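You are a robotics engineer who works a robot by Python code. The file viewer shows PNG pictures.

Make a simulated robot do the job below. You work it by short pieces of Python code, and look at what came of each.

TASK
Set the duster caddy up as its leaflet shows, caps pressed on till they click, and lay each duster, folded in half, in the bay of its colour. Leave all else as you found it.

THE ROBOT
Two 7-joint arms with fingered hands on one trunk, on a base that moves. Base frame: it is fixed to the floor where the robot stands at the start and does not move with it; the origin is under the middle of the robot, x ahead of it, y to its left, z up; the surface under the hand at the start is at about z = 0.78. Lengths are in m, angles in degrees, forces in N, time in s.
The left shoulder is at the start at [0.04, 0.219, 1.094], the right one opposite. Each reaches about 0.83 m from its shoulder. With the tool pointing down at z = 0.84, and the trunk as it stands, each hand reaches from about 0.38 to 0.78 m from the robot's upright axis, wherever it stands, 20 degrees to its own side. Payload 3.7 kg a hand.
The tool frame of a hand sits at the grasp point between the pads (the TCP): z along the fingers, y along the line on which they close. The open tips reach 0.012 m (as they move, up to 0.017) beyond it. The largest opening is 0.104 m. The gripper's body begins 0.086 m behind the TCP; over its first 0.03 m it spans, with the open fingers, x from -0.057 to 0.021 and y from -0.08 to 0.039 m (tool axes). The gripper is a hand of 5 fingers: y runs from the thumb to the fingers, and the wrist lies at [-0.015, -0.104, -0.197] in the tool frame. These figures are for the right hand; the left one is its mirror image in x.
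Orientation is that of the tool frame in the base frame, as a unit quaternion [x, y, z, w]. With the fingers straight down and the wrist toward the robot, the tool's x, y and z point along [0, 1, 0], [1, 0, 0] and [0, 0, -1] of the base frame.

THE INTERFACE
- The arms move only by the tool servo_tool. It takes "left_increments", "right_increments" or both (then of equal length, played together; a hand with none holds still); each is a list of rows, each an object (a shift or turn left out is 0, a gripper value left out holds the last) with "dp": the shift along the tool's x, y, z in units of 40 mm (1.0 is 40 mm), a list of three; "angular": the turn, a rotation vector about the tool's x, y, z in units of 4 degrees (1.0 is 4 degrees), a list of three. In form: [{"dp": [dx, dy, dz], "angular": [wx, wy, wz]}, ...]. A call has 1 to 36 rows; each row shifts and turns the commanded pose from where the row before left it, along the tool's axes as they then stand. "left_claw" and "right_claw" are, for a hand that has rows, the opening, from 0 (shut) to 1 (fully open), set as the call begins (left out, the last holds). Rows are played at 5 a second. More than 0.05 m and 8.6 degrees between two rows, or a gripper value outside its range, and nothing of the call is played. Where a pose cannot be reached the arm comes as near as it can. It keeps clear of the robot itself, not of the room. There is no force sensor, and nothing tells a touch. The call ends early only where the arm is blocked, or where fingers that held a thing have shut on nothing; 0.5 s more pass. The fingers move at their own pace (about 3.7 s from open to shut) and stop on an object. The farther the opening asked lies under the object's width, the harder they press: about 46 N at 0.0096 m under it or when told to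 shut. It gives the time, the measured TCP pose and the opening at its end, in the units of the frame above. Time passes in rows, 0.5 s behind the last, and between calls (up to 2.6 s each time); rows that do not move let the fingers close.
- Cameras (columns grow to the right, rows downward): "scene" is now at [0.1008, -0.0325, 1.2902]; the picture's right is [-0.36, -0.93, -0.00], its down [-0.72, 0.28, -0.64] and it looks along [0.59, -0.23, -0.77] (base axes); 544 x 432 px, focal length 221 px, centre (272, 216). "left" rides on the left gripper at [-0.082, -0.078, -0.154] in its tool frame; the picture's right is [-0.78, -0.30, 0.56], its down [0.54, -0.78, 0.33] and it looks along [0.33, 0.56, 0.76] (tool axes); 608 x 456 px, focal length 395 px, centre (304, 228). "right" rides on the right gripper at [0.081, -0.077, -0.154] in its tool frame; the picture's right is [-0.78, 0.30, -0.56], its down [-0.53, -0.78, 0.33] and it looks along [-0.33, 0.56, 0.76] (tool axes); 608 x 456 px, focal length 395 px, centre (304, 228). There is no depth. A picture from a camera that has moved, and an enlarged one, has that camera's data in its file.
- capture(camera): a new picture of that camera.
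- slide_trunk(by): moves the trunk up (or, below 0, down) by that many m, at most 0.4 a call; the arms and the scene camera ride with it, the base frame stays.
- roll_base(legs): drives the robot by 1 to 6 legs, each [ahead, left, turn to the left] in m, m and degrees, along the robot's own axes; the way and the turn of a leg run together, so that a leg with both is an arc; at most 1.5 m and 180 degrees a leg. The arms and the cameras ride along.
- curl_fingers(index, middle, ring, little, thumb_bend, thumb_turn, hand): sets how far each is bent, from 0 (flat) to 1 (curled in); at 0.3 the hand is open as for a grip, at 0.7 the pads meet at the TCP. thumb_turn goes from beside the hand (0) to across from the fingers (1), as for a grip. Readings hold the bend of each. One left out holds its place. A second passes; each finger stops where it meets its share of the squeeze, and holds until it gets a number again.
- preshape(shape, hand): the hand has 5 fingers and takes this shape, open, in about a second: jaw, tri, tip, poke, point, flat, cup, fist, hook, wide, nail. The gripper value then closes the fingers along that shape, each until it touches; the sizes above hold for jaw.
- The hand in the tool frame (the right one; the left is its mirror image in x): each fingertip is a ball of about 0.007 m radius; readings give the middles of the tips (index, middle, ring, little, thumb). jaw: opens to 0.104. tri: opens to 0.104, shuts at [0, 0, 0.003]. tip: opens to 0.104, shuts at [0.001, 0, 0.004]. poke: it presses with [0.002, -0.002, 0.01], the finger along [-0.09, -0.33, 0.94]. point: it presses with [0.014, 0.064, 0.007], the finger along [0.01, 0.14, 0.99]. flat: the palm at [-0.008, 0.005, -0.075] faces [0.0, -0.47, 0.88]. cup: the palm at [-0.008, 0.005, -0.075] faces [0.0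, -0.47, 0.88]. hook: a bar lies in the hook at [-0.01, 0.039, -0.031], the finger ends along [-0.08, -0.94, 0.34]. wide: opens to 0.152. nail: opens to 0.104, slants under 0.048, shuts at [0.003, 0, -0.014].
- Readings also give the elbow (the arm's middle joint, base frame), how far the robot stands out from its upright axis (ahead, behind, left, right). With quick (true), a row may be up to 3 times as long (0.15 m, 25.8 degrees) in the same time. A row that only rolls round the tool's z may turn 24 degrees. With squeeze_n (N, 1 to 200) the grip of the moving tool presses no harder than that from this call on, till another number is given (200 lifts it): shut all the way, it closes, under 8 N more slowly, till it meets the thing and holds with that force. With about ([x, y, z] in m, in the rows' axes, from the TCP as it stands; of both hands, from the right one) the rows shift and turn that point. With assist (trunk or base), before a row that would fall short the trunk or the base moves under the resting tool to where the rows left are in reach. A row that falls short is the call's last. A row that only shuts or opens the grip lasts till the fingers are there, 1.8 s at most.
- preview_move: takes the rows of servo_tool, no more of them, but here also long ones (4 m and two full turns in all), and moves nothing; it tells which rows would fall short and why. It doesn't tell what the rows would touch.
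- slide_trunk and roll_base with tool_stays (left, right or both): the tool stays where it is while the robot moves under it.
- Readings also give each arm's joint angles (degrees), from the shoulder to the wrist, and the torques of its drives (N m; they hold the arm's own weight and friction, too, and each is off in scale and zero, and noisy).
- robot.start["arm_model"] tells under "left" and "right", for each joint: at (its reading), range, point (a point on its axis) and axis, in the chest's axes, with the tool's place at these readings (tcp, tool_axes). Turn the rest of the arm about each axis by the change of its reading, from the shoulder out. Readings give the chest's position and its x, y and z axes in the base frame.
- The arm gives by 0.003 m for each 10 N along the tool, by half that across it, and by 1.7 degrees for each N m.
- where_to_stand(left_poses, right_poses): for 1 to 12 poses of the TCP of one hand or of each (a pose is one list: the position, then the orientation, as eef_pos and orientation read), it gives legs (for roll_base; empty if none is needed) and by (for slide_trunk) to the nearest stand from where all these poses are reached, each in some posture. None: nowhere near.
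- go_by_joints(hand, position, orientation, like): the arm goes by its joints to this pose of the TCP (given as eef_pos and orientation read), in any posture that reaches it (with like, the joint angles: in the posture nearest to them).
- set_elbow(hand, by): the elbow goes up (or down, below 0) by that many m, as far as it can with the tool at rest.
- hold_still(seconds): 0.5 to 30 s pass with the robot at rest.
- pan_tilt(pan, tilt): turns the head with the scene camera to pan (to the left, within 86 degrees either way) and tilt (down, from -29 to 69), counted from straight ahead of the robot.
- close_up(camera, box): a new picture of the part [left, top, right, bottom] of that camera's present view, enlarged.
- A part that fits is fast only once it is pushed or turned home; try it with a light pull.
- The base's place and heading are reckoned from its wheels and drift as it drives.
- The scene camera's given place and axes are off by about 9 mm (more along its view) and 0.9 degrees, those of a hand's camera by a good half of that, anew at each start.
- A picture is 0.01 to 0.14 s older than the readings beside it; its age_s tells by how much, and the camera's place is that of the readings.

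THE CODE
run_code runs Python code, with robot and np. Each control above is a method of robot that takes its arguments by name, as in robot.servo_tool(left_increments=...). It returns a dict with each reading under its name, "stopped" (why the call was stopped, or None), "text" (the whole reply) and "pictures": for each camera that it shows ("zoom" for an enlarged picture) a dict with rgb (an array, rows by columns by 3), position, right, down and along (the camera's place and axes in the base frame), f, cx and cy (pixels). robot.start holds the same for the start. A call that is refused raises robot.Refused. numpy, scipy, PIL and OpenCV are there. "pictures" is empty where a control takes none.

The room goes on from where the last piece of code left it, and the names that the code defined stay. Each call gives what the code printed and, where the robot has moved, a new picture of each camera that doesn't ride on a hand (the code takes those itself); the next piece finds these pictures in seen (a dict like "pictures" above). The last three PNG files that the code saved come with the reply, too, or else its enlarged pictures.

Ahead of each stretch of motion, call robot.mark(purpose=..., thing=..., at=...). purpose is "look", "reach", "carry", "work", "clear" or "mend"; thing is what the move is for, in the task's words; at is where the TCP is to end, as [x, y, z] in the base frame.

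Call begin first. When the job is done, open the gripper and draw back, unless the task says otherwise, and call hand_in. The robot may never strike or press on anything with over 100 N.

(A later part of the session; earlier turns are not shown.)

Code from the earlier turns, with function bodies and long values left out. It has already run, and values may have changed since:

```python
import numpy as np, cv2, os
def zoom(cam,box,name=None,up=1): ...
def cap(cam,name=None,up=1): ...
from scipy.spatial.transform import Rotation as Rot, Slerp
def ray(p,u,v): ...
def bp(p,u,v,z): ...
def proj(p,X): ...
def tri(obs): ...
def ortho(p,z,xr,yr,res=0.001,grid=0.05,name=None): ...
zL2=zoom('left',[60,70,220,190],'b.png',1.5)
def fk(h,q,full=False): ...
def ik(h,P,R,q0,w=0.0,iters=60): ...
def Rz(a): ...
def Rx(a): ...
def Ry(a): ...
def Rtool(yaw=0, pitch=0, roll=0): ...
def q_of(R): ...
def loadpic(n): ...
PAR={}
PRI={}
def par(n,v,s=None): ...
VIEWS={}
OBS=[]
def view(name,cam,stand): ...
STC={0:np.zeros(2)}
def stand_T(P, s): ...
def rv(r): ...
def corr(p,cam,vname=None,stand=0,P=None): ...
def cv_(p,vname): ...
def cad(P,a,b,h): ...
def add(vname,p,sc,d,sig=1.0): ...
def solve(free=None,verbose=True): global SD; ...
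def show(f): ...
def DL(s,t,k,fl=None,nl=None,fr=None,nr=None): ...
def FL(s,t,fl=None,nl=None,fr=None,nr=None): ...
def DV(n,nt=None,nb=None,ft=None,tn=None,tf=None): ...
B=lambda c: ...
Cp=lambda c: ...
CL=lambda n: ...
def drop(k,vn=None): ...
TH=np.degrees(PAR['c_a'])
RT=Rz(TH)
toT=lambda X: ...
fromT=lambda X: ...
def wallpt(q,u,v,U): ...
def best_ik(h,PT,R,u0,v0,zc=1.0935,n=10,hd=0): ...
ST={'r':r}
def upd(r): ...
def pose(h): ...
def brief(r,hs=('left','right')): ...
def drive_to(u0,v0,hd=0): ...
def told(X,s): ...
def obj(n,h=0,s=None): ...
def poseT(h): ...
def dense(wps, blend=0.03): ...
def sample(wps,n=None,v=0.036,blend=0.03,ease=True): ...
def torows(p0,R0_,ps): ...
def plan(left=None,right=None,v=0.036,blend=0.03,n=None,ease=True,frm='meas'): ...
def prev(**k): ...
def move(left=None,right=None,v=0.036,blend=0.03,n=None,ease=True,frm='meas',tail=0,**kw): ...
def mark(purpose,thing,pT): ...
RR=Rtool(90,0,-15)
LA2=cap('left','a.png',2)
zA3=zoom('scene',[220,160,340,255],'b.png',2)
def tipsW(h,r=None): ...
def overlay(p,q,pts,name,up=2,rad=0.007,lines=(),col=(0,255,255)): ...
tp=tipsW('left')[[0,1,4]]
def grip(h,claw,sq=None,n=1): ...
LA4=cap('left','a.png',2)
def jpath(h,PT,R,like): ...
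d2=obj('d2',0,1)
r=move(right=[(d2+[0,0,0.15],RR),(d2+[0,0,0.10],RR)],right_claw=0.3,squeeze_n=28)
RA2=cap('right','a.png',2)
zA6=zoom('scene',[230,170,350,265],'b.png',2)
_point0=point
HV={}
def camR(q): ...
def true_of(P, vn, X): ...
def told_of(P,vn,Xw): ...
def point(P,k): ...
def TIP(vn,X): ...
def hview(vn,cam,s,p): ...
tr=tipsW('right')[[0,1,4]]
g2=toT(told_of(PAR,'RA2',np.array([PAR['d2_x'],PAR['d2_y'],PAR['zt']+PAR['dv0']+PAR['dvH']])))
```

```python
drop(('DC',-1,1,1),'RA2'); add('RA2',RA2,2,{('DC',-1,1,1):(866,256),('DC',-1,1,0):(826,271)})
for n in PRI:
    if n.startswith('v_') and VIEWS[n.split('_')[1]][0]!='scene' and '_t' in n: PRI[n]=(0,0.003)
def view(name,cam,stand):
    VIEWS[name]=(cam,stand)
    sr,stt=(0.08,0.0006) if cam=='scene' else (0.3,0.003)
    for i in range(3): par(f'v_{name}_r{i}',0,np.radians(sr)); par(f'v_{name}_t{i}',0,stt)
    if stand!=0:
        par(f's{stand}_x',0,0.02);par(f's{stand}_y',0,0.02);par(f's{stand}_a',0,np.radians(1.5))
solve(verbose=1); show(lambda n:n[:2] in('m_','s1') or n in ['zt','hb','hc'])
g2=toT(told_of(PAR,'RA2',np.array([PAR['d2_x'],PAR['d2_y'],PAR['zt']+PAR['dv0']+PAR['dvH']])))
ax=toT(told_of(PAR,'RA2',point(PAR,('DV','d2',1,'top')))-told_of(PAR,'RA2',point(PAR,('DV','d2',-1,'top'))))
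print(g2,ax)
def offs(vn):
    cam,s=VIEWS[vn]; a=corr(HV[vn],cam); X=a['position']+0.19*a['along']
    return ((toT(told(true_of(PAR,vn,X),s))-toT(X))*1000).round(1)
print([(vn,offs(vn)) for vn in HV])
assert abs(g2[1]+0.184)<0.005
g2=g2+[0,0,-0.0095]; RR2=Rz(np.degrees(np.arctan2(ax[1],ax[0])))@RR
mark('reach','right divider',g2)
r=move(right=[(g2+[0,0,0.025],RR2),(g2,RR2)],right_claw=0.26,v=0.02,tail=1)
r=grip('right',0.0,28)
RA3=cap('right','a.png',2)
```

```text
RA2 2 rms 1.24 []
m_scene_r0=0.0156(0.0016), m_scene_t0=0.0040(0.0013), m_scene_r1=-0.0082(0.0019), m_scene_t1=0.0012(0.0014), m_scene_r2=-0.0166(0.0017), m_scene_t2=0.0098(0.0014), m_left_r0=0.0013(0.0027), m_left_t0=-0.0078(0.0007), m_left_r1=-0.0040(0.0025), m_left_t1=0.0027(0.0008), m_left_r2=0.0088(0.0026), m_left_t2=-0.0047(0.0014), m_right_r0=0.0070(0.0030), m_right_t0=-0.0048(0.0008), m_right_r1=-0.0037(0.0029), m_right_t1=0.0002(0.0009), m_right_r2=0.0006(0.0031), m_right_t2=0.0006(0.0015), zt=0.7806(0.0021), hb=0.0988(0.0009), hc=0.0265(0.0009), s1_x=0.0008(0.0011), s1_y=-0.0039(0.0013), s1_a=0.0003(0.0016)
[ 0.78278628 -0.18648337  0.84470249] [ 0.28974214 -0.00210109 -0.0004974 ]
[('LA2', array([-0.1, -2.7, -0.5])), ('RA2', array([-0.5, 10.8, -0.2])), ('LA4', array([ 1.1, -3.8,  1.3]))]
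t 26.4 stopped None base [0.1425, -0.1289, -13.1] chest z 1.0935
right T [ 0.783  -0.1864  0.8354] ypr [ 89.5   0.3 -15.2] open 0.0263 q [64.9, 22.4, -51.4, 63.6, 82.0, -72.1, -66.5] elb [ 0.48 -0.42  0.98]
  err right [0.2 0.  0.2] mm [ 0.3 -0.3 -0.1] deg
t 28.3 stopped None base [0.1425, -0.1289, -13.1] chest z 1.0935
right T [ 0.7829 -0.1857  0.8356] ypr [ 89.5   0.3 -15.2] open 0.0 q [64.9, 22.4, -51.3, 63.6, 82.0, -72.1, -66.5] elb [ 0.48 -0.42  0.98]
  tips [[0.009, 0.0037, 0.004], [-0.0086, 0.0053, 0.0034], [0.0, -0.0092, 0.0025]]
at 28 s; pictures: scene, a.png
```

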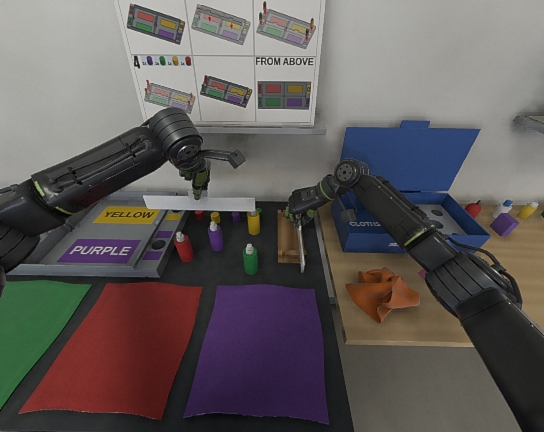

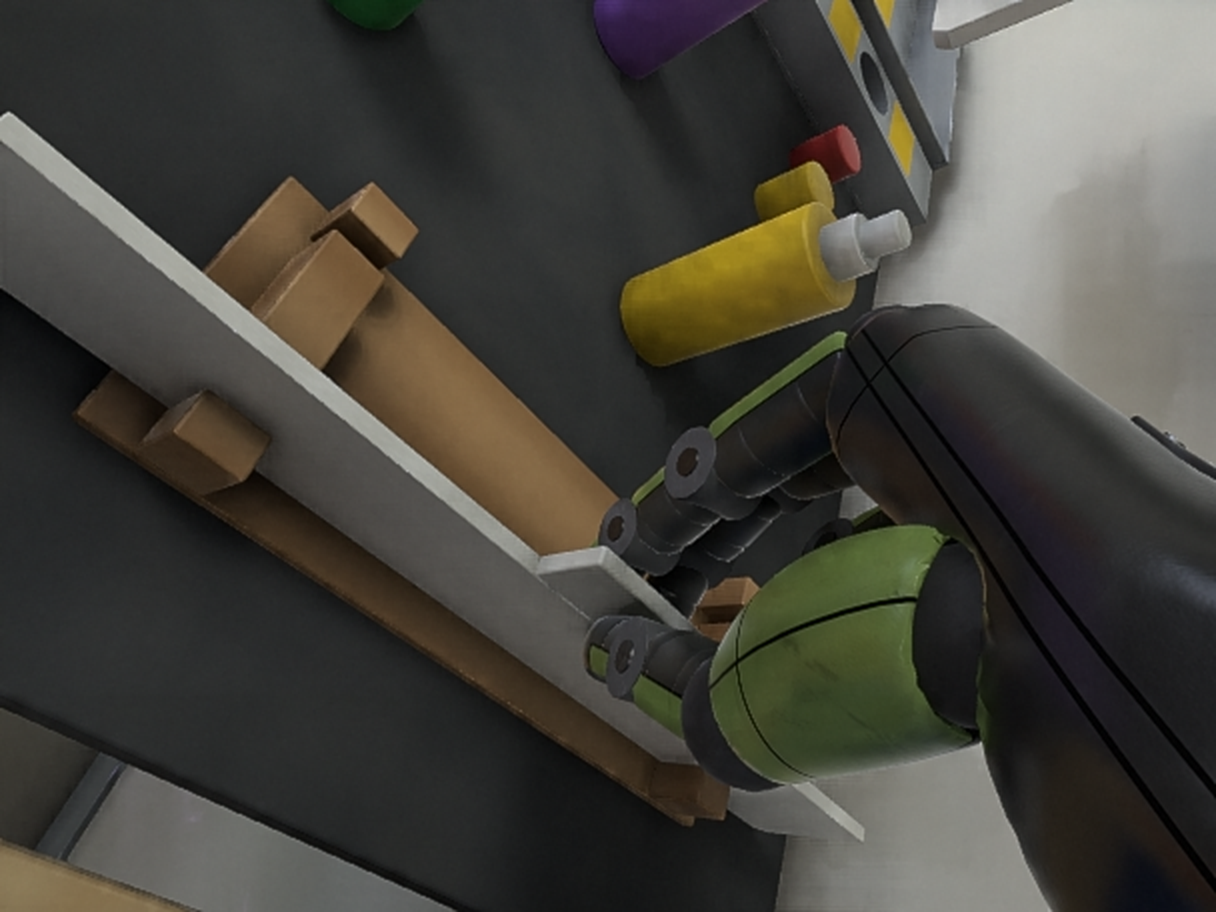

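```python
RR0=Rtool(0,0,-15)
mark('carry','right divider',[0.73,-0.27,0.96])
wp=[(g2+[0,0,0.075],RR2),([0.745,-0.20,0.96],Rtool(80,0,-15)),([0.73,-0.27,0.96],RR0)]
pr=prev(right=wp,v=0.032)
assert 'every row' in pr['text']
r=move(right=wp,v=0.032)
RA4=cap('right','a.png',2)
```

```text
18 rows: every row is in reach
right fingertips at the last pose, as now bent (base frame): [[0.652, -0.427, 0.953], [0.649, -0.444, 0.959], [0.637, -0.44, 1.025], [0.635, -0.449, 1.032], [0.637, -0.432, 0.957]]
t 32.4 stopped None base [0.1425, -0.1289, -13.1] chest z 1.0937
right T [ 0.7301 -0.2705  0.9605] ypr [ -0.    0.  -15.2] open 0.0 q [75.3, 30.6, -58.0, 98.5, 39.4, -104.2, 42.7] elb [ 0.48 -0.46  1.03]
  err right [ 0.1 -0.5  0.5] mm [-0.2 -0.  -0. ] deg
at 32 s; pictures: scene, a.png
```

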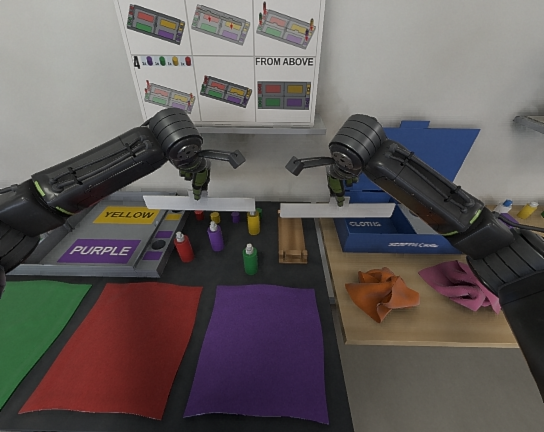

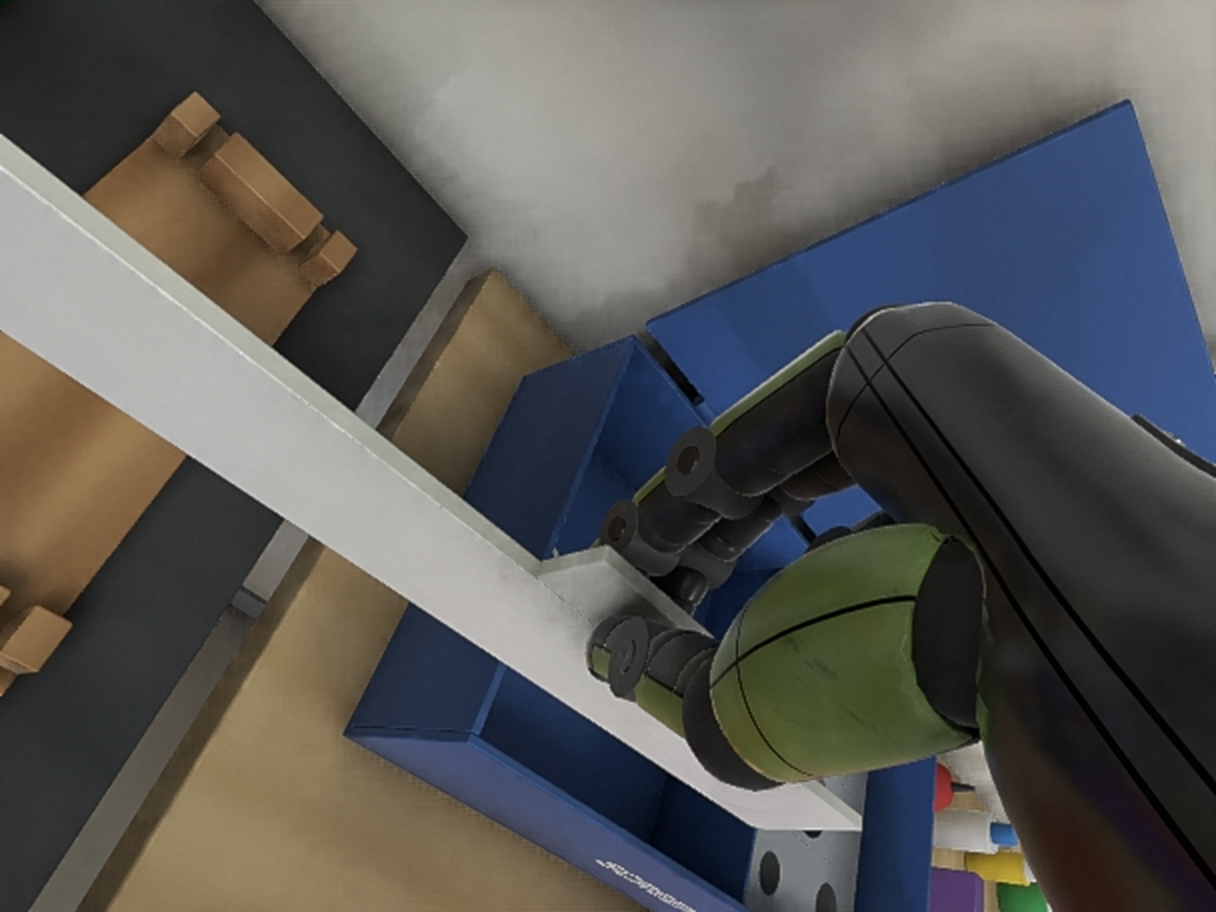

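```python
mark('carry','dividers',[0.75,0.757,0.96])
r=drive_to(0.172,0.565)
STC[2]=np.array(r['robot x, y, heading'][:2])
SB=cap('scene')
zB1=zoom('scene',[100,165,280,308],'a.png',2)
zB2=zoom('scene',[265,165,445,308],'b.png',2)
```

```text
t 36.4 stopped None base [0.2953, 0.4964, -13.8] chest z 1.0935
left T [0.7551 0.7461 0.9601] ypr [-0.2 -0.2 14.8] open 0.0 q [85.0, 34.9, -71.3, 93.8, 48.6, -93.9, 45.7] elb [0.48 0.94 1.08]
right T [0.7346 0.3747 0.96  ] ypr [ -0.2   0.  -15.1] open 0.0 q [75.3, 30.7, -58.0, 98.5, 39.4, -104.1, 42.6] elb [0.49 0.19 1.03]
base T [0.171 0.552 0.   ]
at 36 s; pictures: scene, a.png, b.png
```

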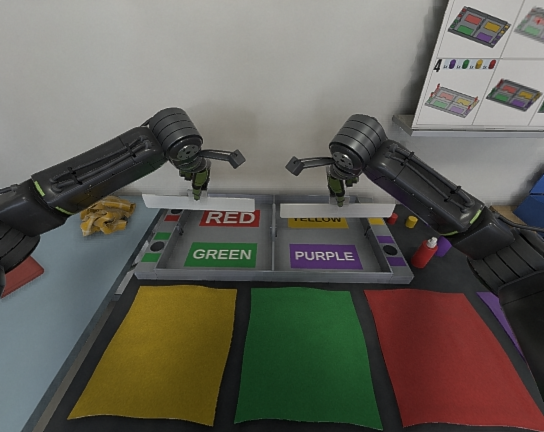

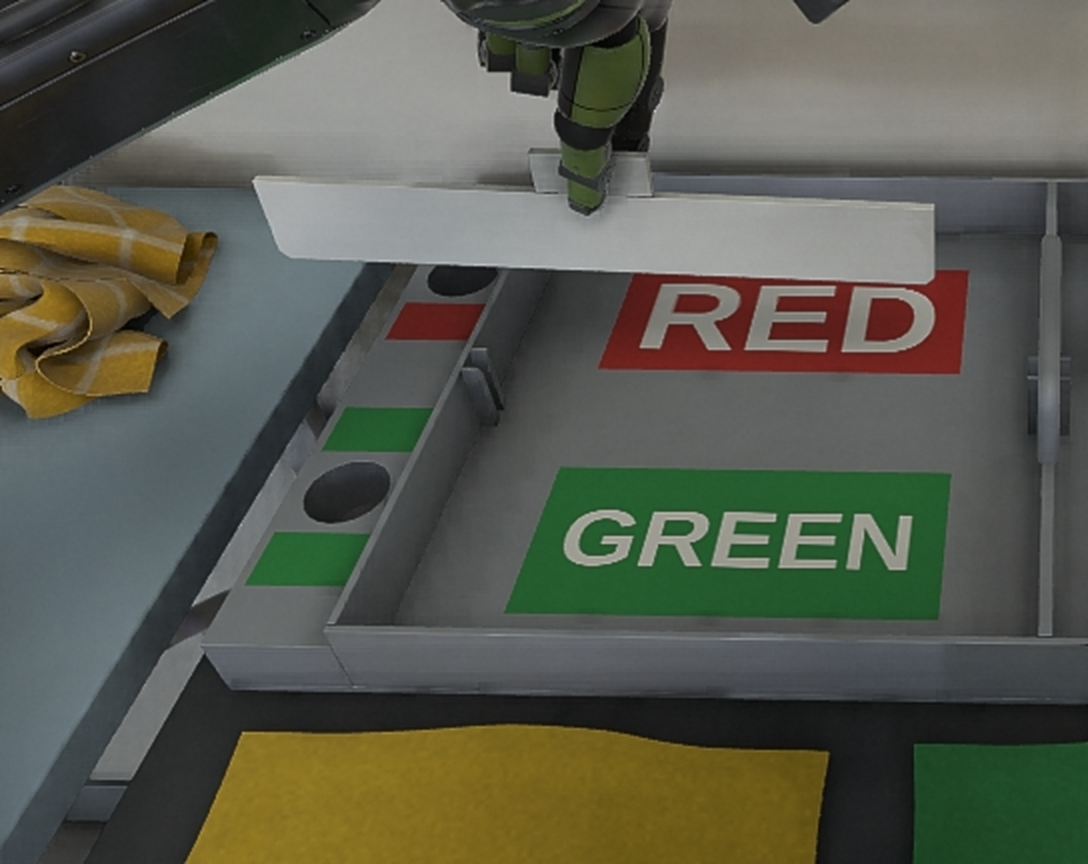

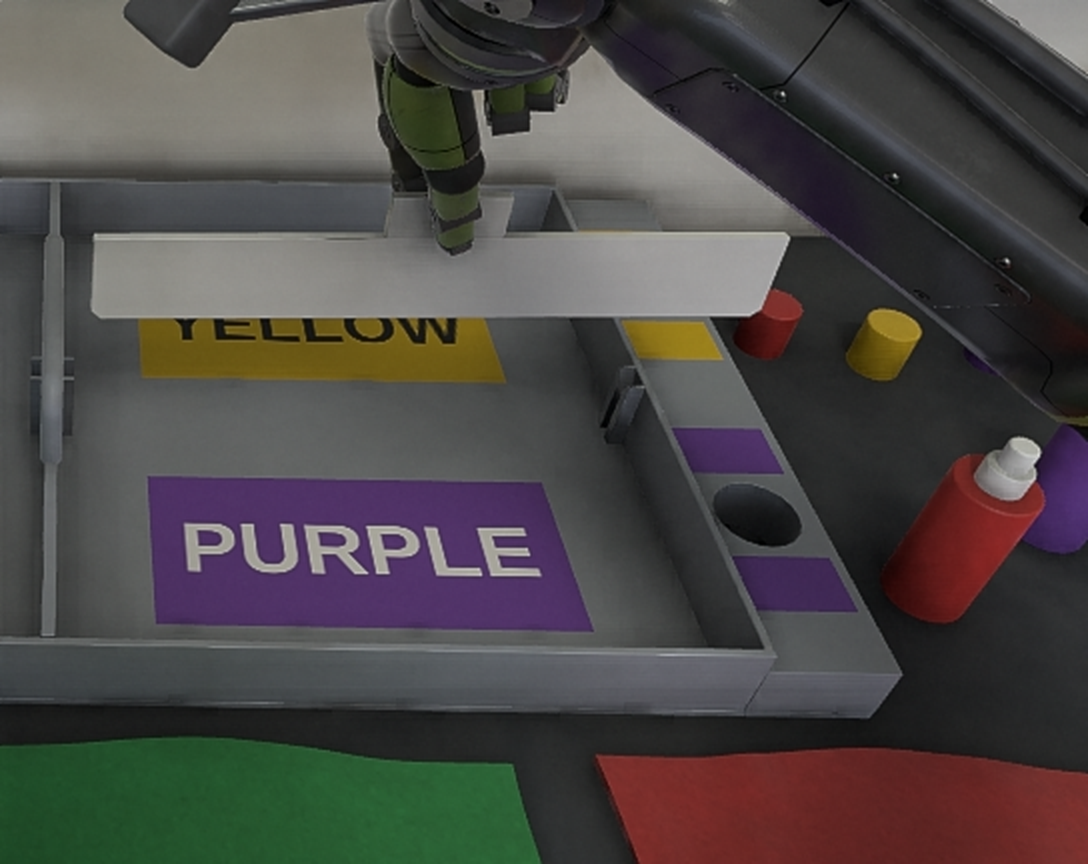

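```python
zB3=zoom('scene',[228,188,318,259.5],'a.png',2)
LB=cap('left','b.png',2); RB=cap('right','c.png',2)
```

```text
at 36 s; pictures: a.png, b.png, c.png
```

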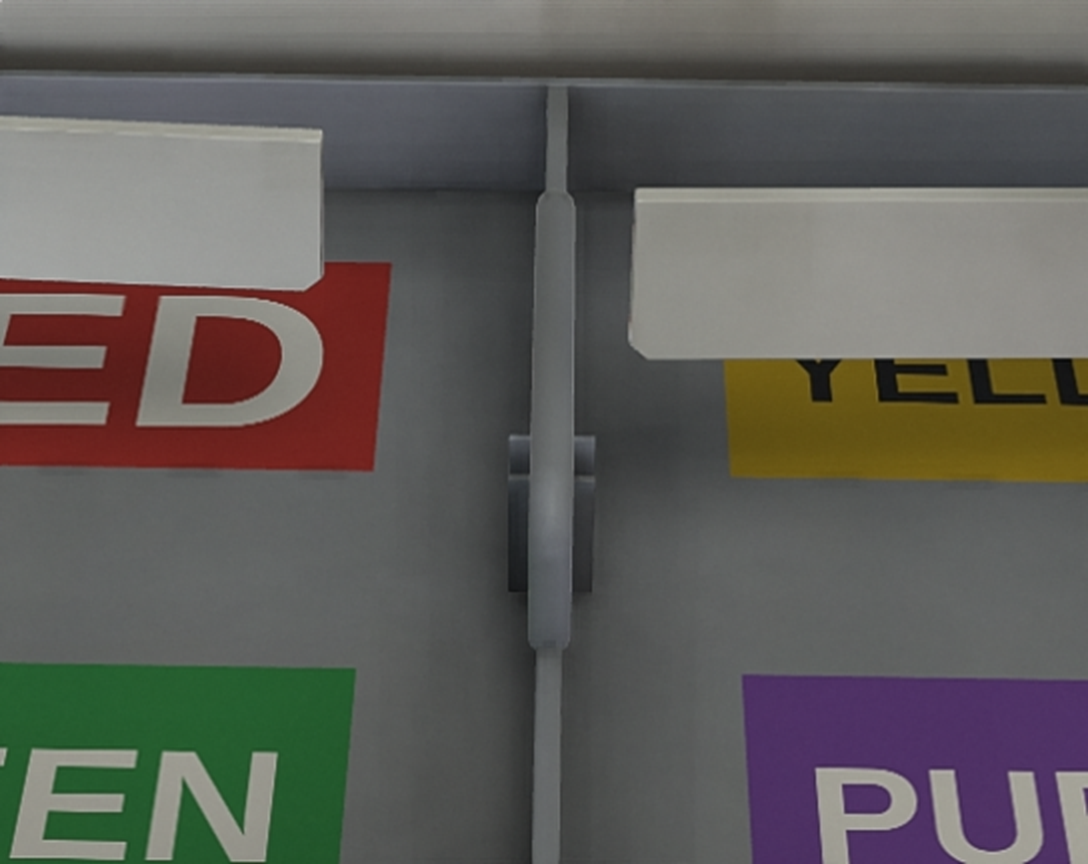

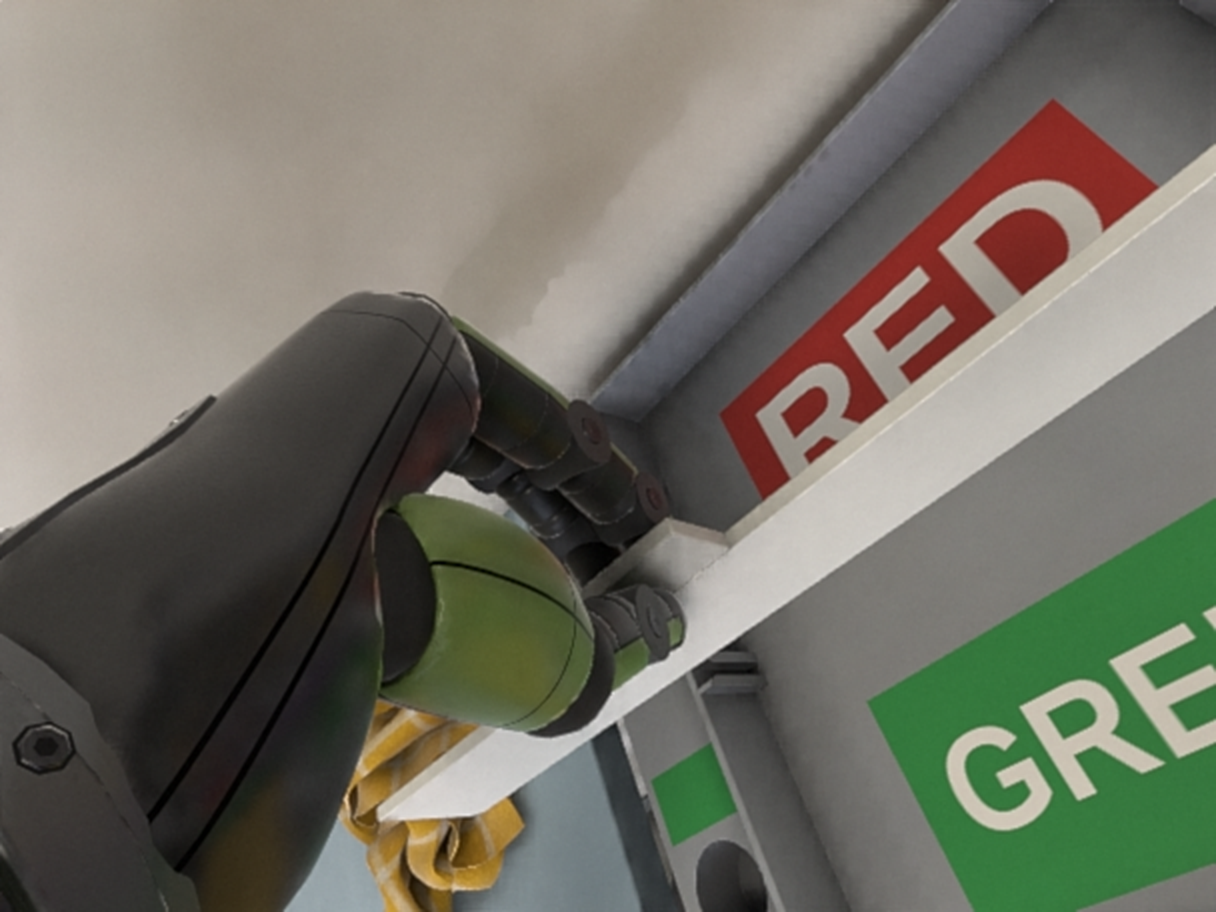

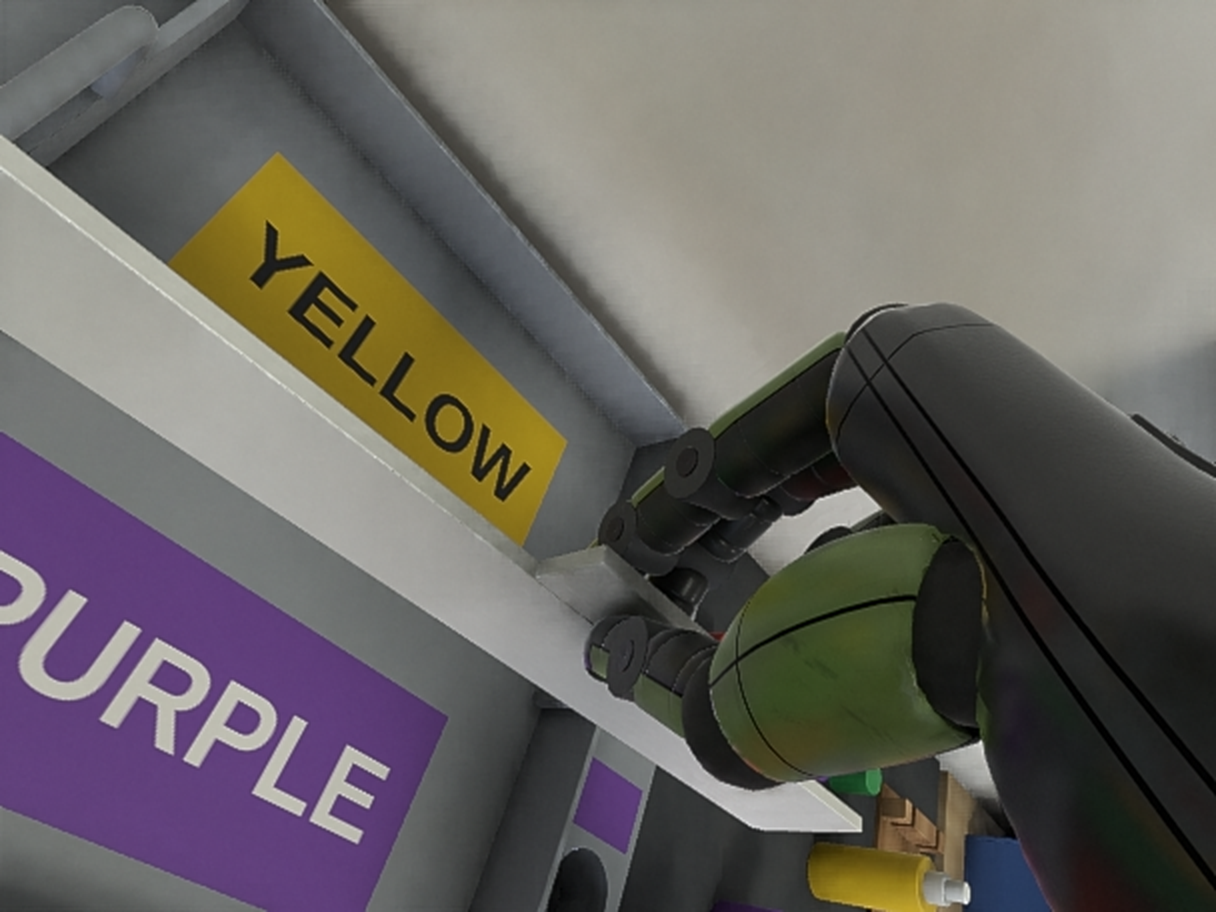

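```python
zB4=zoom('scene',[132,183,222,254.5],'a.png',2)
zB5=zoom('scene',[318,188,408,259.5],'b.png',2)
zLB=zoom('left',[170,240,450,450],'c.png',2)
```

```text
at 36 s; pictures: a.png, b.png, c.png
```

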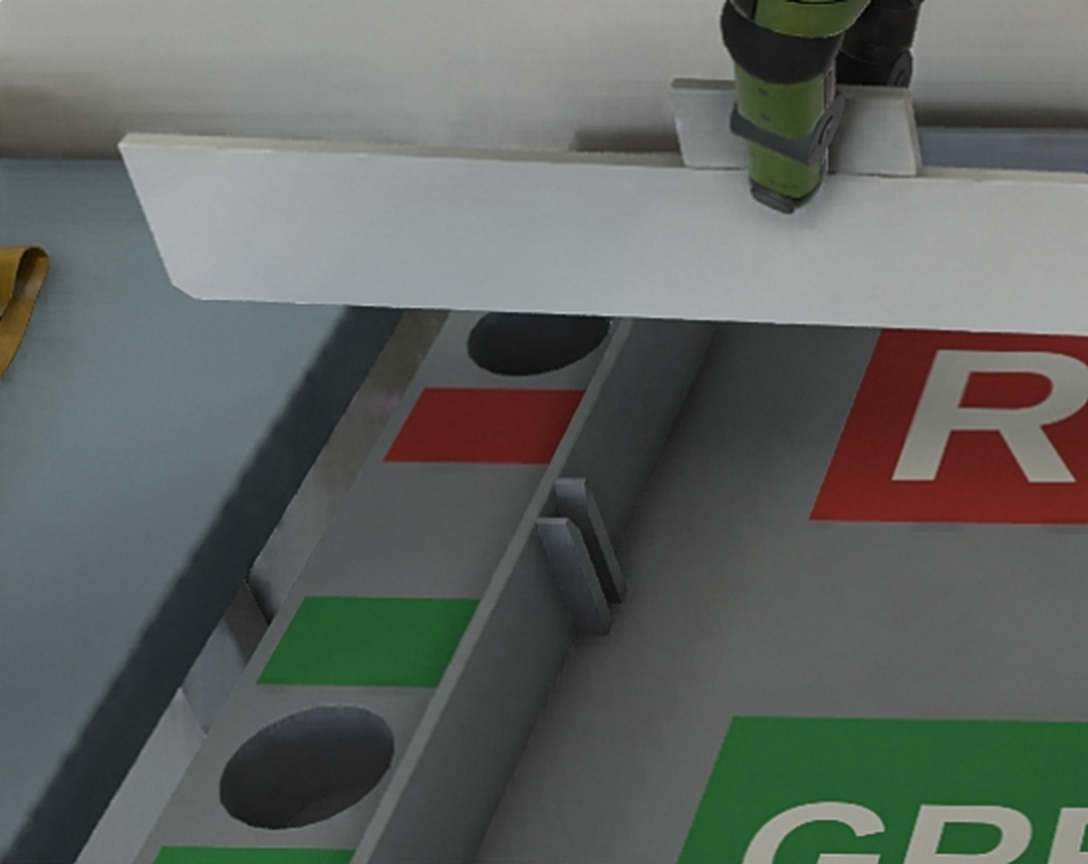

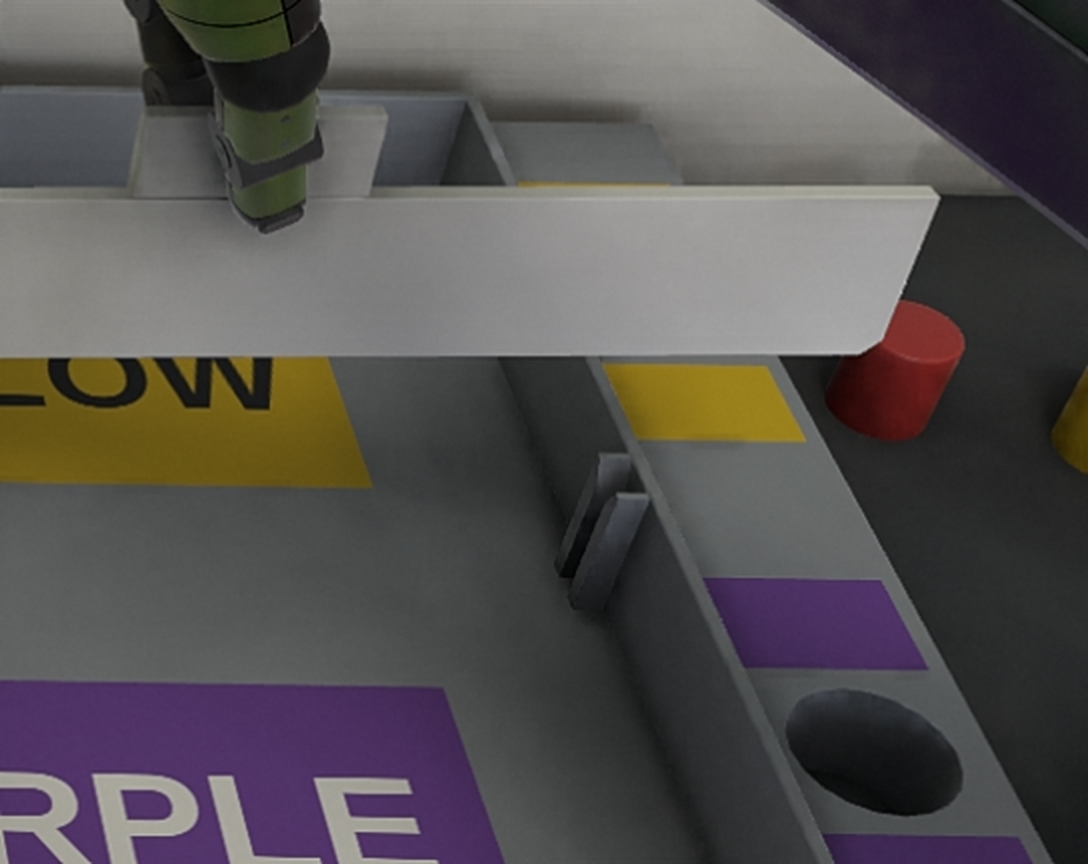

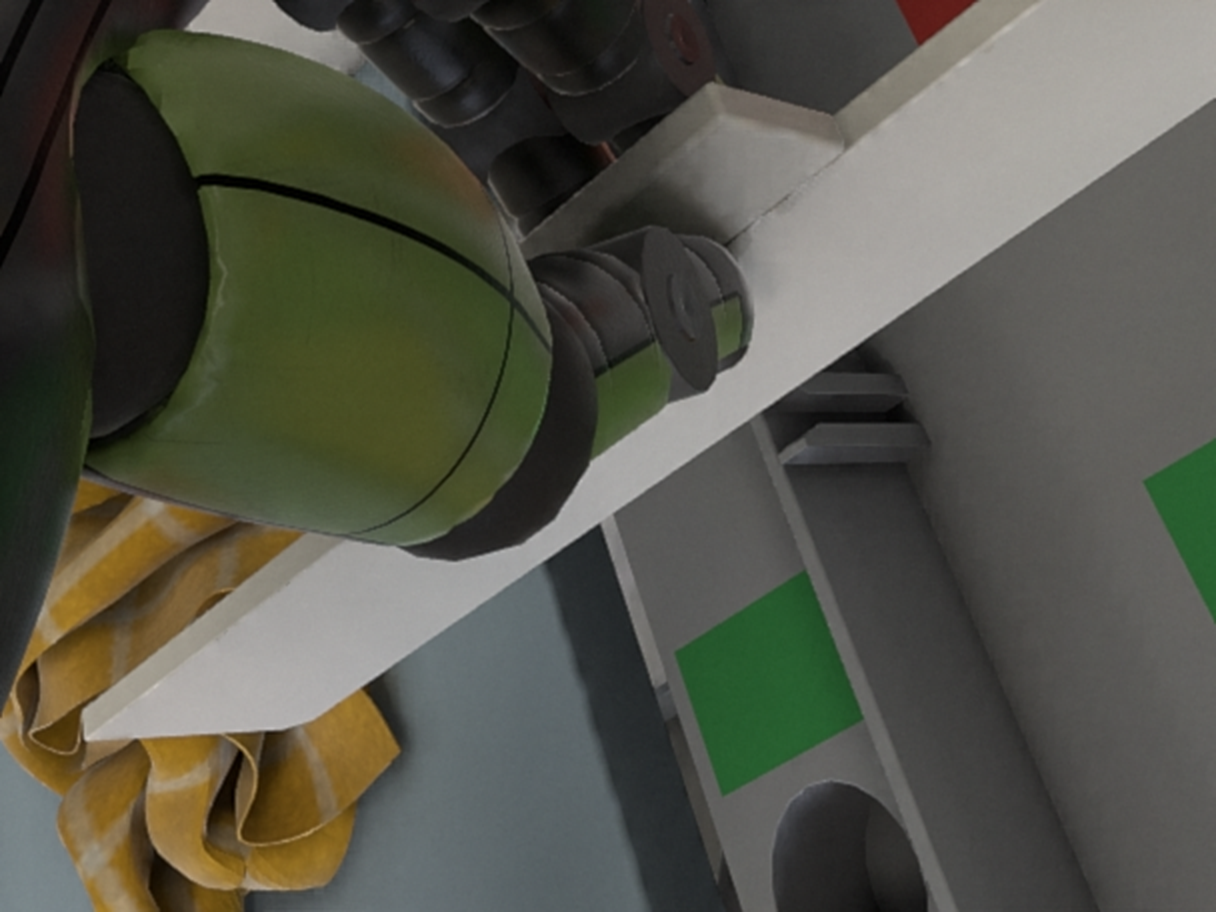

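```python
for n,v,s in [('eh',0.04,0.01),('ew',0.0025,0.001),('ec',0.004,0.003),('et',0.02,0.003),('bi',0.30,0.02),('sa',0.008,0.005),('sd',0.009,0.005),('sh',0.045,0.02),('si',0.011,0.01),('wt',0.003,0.002)]: par(n,v,s)
_point1=point
def heldR(P,n): return Rz(TH+np.degrees(P[n+'_a']))@rv(np.array([P[n+'_r'],P[n+'_p'],0]))
def point(P,k):
    if k[0]=='HD':
        _,n,e,w,lv=k
        l,h={'top':(P['dvl'],P['eh']),'ch':(P['dvl'],P['ec']),'bot':(P['dvl']-P['ec'],0),'tab':(P['dvt'],P['eh']+P['et']),'tb':(P['dvt'],P['eh'])}[lv]
        return np.array([P[n+'_x'],P[n+'_y'],P[n+'_z']])+heldR(P,n)@np.array([w*P['ew'],e*l,h])
    if k[0]=='SO': return cad(P,k[2]*P['sa'],k[1]*(P['bi']-P['sd']*k[3]),P['sh'])
    if k[0]=='SI': return cad(P,k[2]*P['sa'],k[1]*P['si'],P['sh'])
    if k[0]=='WO': return cad(P,k[2]*P['D'],k[1]*(P['bi']+P['wt']),P['hw'])
    return _point1(P,k)
def solve(free=None,verbose=1,last=1):
    names=[n for n in PAR if (free is None or free(n))]
    x0=np.array([PAR[n] for n in names]); mu=np.array([PRI[n][0] for n in names]); sg=np.array([PRI[n][1] for n in names])
    def one(P,o):
        vn,p,ks,uv,sig=o
        q=corr(p,VIEWS[vn][0],vn,VIEWS[vn][1],P); out=[]
        for k,m in zip(ks,uv):
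            if k[0]=='LN':
                A=point(P,k[1]);Bq=point(P,k[2]); nrm=np.cross(A-q['position'],Bq-q['position'])@camR(q)
                out.append([(nrm@np.array([m[0]-q['cx'],m[1]-q['cy'],q['f']]))/np.hypot(nrm[0],nrm[1]),0])
            else: out.append(proj(q,point(P,k))-m)
        return (np.array(out)/sig).ravel()
    class Tr(dict):
        def __getitem__(s,k): s.used.add(k); return dict.__getitem__(s,k)
    dep=[]
    for o in OBS:
        T=Tr(PAR); T.used=set(); one(T,o); dep.append([i for i,n in enumerate(names) if n in T.used])
    x=x0.copy()
    for it in range(10):
        P=dict(PAR); P.update(zip(names,x)); H=np.diag(1/sg**2); g=(x-mu)/sg**2
        for o,dp in zip(OBS,dep):
            if not dp: continue
            e=one(P,o); J=np.zeros((len(e),len(dp)))
            for c,i in enumerate(dp):
                P[names[i]]=x[i]+1e-6; J[:,c]=(one(P,o)-e)/1e-6; P[names[i]]=x[i]
            w=1/np.maximum(1,np.abs(e)/2) if it>0 else np.ones(len(e))
            H[np.ix_(dp,dp)]+=J.T@(J*w[:,None]); g[dp]+=J.T@(w*e)
        dx=-np.linalg.solve(H,g); x+=dx
        if it>0 and np.abs(dx).max()<3e-5: break
    PAR.update(zip(names,map(float,x))); global SD; SD=dict(zip(names,np.sqrt(np.diag(np.linalg.inv(H)))))
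    for j,(o,dp) in enumerate(zip(OBS,dep)):
        if not dp: continue
        e=one(PAR,o).reshape(-1,2); n=np.linalg.norm(e,axis=1)
        if j>=len(OBS)-last or n.max()>3.5: print(o[0],len(n),'rms %.2f'%np.sqrt((n**2).mean()),[(o[2][i],e[i].round(1).tolist()) for i in np.where(n>2.5)[0]])
def newheld(n,pT):
    X=fromT(pT)
    for c,v in zip('xyz',X): par(n+'_'+c,v,0.05)
    for c in 'arp': par(n+'_'+c,0,0.15)
HD=lambda n,e,w,lv:('HD',n,e,w,lv)
_ln=[0]
def LN(n,w,lv):
    _ln[0]+=1; return ('LN',HD(n,1,w,lv),HD(n,-1,w,lv),_ln[0])
view('SB','scene',2); hview('LB','left',2,LB); hview('RB','right',2,RB)
newheld('hl1',[0.755,0.745,0.91]); newheld('hr1',[0.735,0.38,0.91])
add('SB',zB1,2,{**FL(1,1,None,(598,368),(969,270),(961,374)),**FL(1,-1,(560,467),(504,612),(951,474),(938,619)),**DL(1,1,-1,(407,303),(386,339)),**DL(1,-1,1,(345,407),(321,450)),**DL(1,-1,-1,(275,532),(244,585)),('DC',1,-1,1):(203,647),('DC',1,-1,0):(233,689),('WO',1,-1):(326,626),CL('Yfl'):(242,732),CL('Yfr'):(828,752),CL('Gfl'):(914,744)})
add('SB',zB2,2,{**FL(-1,1,None,(142,376),None,(506,383)),**FL(-1,-1,(148,476),(156,623),(541,483),(594,631)),**DL(-1,1,-1,None,None,(704,322),(723,359)),**DL(-1,-1,1,None,None,(761,430),(784,473)),**DL(-1,-1,-1,None,None,(830,557),(858,611)),('DC',-1,-1,1):(901,674),('DC',-1,-1,0):(869,717),('WO',-1,-1):(776,657),B('R'):(1024,447),Cp('R'):(782,303),Cp('Y'):(893,324),CL('Gfr'):(513,764),CL('Rfl'):(596,755)})
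add('SB',zB3,2,{**FL(1,1,None,None,(391,263),(374,471)),**FL(1,-1,None,None,(356,669)),**FL(-1,1,None,(731,476)),**FL(-1,-1,(742,674)),('SI',1,1):(509,436),('SI',1,-1):(509,476),('SI',-1,1):(596,437),('SI',-1,-1):(595,477),
 HD('hl1',-1,-1,'top'):(322,143),HD('hl1',-1,1,'top'):(323,130),HD('hl1',-1,-1,'ch'):(324,276),HD('hl1',-1,-1,'bot'):(306,290),HD('hr1',1,-1,'top'):(634,201),HD('hr1',1,1,'top'):(636,188),HD('hr1',1,-1,'ch'):(629,343),HD('hr1',1,-1,'bot'):(647,358)})
add('SB',zB4,2,{**FL(1,1,None,(809,519)),**FL(1,-1,(733,716)),**DL(1,1,-1,(425,388),(383,461)),**DL(1,-1,1,(302,597),(256,683)),('SO',1,1,1):(585,479),('SO',1,1,0):(556,479),('SO',1,-1,1):(568,520),('SO',1,-1,0):(538,520),
 HD('hl1',1,-1,'top'):(119,144),HD('hl1',1,1,'top'):(128,133),HD('hl1',1,-1,'ch'):(173,286),HD('hl1',1,-1,'bot'):(195,299),HD('hl1',1,-1,'tab'):(670,89),HD('hl1',-1,1,'tab'):(911,88),HD('hl1',-1,-1,'tb'):(917,176)})
add('SB',zB5,2,{**FL(-1,1,None,None,None,(373,488)),**FL(-1,-1,None,None,(444,688)),**DL(-1,1,-1,None,None,(767,366),(806,442)),**DL(-1,-1,1,None,None,(881,580),(929,669)),('SO',-1,1,1):(600,454),('SO',-1,1,0):(629,455),('SO',-1,-1,1):(617,494),('SO',-1,-1,0):(648,495),('WO',-1,1):(478,96),
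 HD('hr1',-1,-1,'top'):(940,197),HD('hr1',-1,1,'top'):(932,186),HD('hr1',-1,-1,'ch'):(881,342),HD('hr1',-1,-1,'bot'):(859,355),HD('hr1',-1,-1,'tab'):(388,116),HD('hr1',1,1,'tab'):(146,105),HD('hr1',-1,-1,'tb'):(369,197)})
add('LB',LB,2,{**FL(1,1,(720,414),None,(1053,99)),**FL(1,-1,(868,701)),LN('hl1',1,'top'):(1214,146),LN('hl1',-1,'top'):(1214,173),LN('hl1',-1,'bot'):(1214,307)})
add('LB',zLB,2,{**FL(1,-1,(1143,482)),**DL(1,-1,1,(675,653),(724,796)),HD('hl1',1,-1,'top'):(85,740),HD('hl1',1,1,'top'):(81,710),HD('hl1',1,-1,'ch'):(281,730),HD('hl1',1,-1,'bot'):(315,719),HD('hl1',-1,1,'tab'):(712,82),HD('hl1',-1,-1,'tab'):(722,114),HD('hl1',-1,-1,'tb'):(845,148),('SO',1,-1,1):(808,442),LN('hl1',-1,'bot'):(1214,100)},1.5)
add('RB',RB,2,{**FL(-1,1,(278,152),None,(567,441)),**FL(-1,-1,None,None,(448,717)),**DL(-1,-1,1,None,None,(642,790),(626,853)),HD('hr1',-1,-1,'top'):(861,831),HD('hr1',-1,1,'top'):(861,817),HD('hr1',-1,-1,'ch'):(765,831),HD('hr1',1,1,'tab'):(606,545),HD('hr1',1,-1,'tb'):(537,575),LN('hr1',1,'top'):(2,136),LN('hr1',-1,'top'):(2,167),LN('hr1',-1,'bot'):(2,330),B('Y'):(966,893)})
import time; t0=time.time(); solve(last=8); print(time.time()-t0)
show(lambda n:n[:2] in('m_','s2','hl','hr') or n in 'zt c_x c_y c_a D Lh hd hw hf bw aw bf dvl eh ew ec et bi sa sd sh si wt'.split())
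print([(vn,offs(vn)) for vn in HV])
def cadc(X):
    P=PAR; return Rz(-np.degrees(P['c_a']))@(np.asarray(X)-[P['c_x'],P['c_y'],P['zt']])
def heldrep(n):
    for lv in('bot','top'): print(n,lv,[(cadc((point(PAR,HD(n,e,-1,lv))+point(PAR,HD(n,e,1,lv)))/2)*1000).round(1) for e in(1,-1)])
heldrep('hl1');heldrep('hr1')
print('handle',cadc(tri([(cv_(zB3,'SB'),556/2,212/2),(cv_(RB,'RB'),132/2,27/2)])[0]), cadc(tri([(cv_(zB3,'SB'),556/2,212/2),(cv_(zL2,'L0'),436/1.5,392/1.5)])[0]))
```

```text
SB 19 rms 1.04 [(('WO', 1, -1), [-1.2, 3.3])]
SB 20 rms 0.70 []
SB 17 rms 0.71 []
SB 17 rms 0.67 []
SB 18 rms 0.64 []
LB 6 rms 0.47 []
LB 12 rms 0.61 []
RB 14 rms 0.73 []
1.171494960784912
m_scene_r0=0.0166(0.0013), m_scene_t0=0.0047(0.0011), m_scene_r1=-0.0077(0.0017), m_scene_t1=0.0012(0.0012), m_scene_r2=-0.0159(0.0015), m_scene_t2=0.0090(0.0013), m_left_r0=0.0028(0.0024), m_left_t0=-0.0078(0.0006), m_left_r1=-0.0043(0.0022), m_left_t1=0.0027(0.0007), m_left_r2=0.0082(0.0024), m_left_t2=-0.0064(0.0013), m_right_r0=0.0106(0.0027), m_right_t0=-0.0053(0.0007), m_right_r1=-0.0018(0.0026), m_right_t1=0.0004(0.0008), m_right_r2=0.0006(0.0028), m_right_t2=-0.0019(0.0014), zt=0.7813(0.0018), c_x=0.8955(0.0024), c_y=0.3586(0.0021), c_a=-0.2371(0.0024), D=0.1655(0.0006), Lh=0.3581(0.0012), hd=0.0331(0.0005), hw=0.0428(0.0008), hf=0.0031(0.0006), aw=0.0801(0.0003), bw=0.3306(0.0011), bf=0.1492(0.0005), dvl=0.1458(0.0005), eh=0.0407(0.0003), ew=0.0021(0.0001), ec=0.0038(0.0002), et=0.0196(0.0002), bi=0.2979(0.0010), sa=0.0074(0.0002), sd=0.0076(0.0004), sh=0.0442(0.0006), si=0.0110(0.0003), wt=0.0043(0.0005), s2_x=0.0057(0.0017), s2_y=0.0095(0.0020), s2_a=0.0022(0.0019), hl1_x=0.9113(0.0027), hl1_y=0.5582(0.0026), hl1_z=0.9130(0.0015), hl1_a=0.0003(0.0038), hl1_r=0.0343(0.0025), hl1_p=0.0581(0.0067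), hr1_x=0.8042(0.0021), hr1_y=0.2143(0.0018), hr1_z=0.9134(0.0016), hr1_a=0.0433(0.0038), hr1_r=0.0144(0.0026), hr1_p=0.0977(0.0082)
[('LA2', array([ 0.8, -3.9,  0.1])), ('RA2', array([0.4, 9.8, 0.2])), ('LA4', array([ 1.2, -3.9,  1.4])), ('LB', array([ 0.3, -4.4,  0.3])), ('RB', array([0.4, 8.1, 0.9]))]
hl1 bot [array([-31.4, 339.6, 136.6]), array([-31.5,  55.9, 126.8])]
hl1 top [array([-29.1, 342. , 177.4]), array([-29.2,  50.7, 167.4])]
hr1 bot [array([-60.9, -20. , 134.1]), array([ -48.8, -303.6,  130. ])]
hr1 top [array([-57.1, -16.6, 174.7]), array([ -44.6, -307.8,  170.5])]
handle [ 5.27740183e-02 -5.55306468e-05  8.16594058e-02] [ 0.0538315  -0.00012732  0.08167728]
at 36 s; pictures: none, as the robot has not moved
```

```python
def map_told(vn):
    o=told_of(PAR,vn,np.zeros(3)); M=np.array([told_of(PAR,vn,e)-o for e in np.eye(3)]).T
    return RT.T@M,toT(o)      # world -> told table frame
def div_target(h,vn,n,tool,s,b_in,h_in,tilt,a=0.0):
    # inner end: top corner at |b|=b_in, bottom at height h_in; tilt>0: inner end low
    M,o=map_told(vn); Rc=Rz(np.degrees(PAR['c_a'])); Rd=Rc@Rx(s*tilt)
    top=Rx(s*tilt)@np.array([0,-s*PAR['dvl'],PAR['eh']]); bot=Rx(s*tilt)@np.array([0,-s*PAR['dvl'],0])
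    c=cad(PAR,a,s*b_in-top[1],h_in-bot[2])
    c0=np.array([PAR[n+'_x'],PAR[n+'_y'],PAR[n+'_z']]); Rd0=heldR(PAR,n)
    dR=M@Rd@Rd0.T@M.T; dR=Rot.from_matrix(dR).as_matrix()
    return (M@c+o)+dR@(tool[0]-(M@c0+o)), dR@tool[1]
TL=poseT('left');TR=poseT('right')
wl=[div_target('left','LB','hl1',TL,1,0.014,0.10,3),div_target('left','LB','hl1',TL,1,0.0095,0.055,3)]
wr=[div_target('right','RB','hr1',TR,-1,0.014,0.10,3),div_target('right','RB','hr1',TR,-1,0.0095,0.055,3)]
print([w[0].round(4) for w in wl+wr])
pr=prev(left=wl,right=wr,v=0.02)
assert 'fall short' not in pr['text']
mark('carry','dividers',wl[-1][0])
r=move(left=wl,right=wr,v=0.02,tail=1)
zC3=zoom('scene',[228,198,318,269.5],'a.png',2)
zC4=zoom('scene',[142,198,232,269.5],'b.png',2)
zC5=zoom('scene',[308,198,398,269.5],'c.png',2)
```

```text
[array([0.7838, 0.7093, 0.936 ]), array([0.7837, 0.7048, 0.891 ]), array([0.7845, 0.3771, 0.9357]), array([0.7841, 0.3817, 0.8907])]
7 rows: every row is in reach
left fingertips at the last pose, as now bent (base frame): [[0.931, 0.493, 0.885], [0.935, 0.509, 0.89], [0.921, 0.509, 0.96], [0.922, 0.519, 0.968], [0.92, 0.504, 0.888]]
right fingertips at the last pose, as now bent (base frame): [[0.858, 0.194, 0.884], [0.854, 0.177, 0.89], [0.84, 0.189, 0.959], [0.835, 0.18, 0.968], [0.843, 0.19, 0.887]]
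t 38.8 stopped None base [0.2954, 0.4966, -13.8] chest z 1.0938
left T [0.7833 0.7047 0.891 ] ypr [-0.2  3.  15.9] open 0.0 q [78.6, 27.4, -75.7, 87.7, 37.9, -87.4, 50.8] elb [0.5  0.9  1.04]
right T [0.7843 0.3829 0.8905] ypr [ -2.3   5.6 -18.9] open 0.0 q [70.1, 26.2, -64.7, 89.2, 25.9, -93.4, 45.6] elb [0.49 0.21 1.  ]
  err left [-0.4 -0.1  0. ] mm [0.1 0.1 0.1] deg
  err right [ 0.2  1.3 -0.2] mm [-0.2  0.2 -0. ] deg
at 39 s; pictures: scene, a.png, b.png, c.png
```

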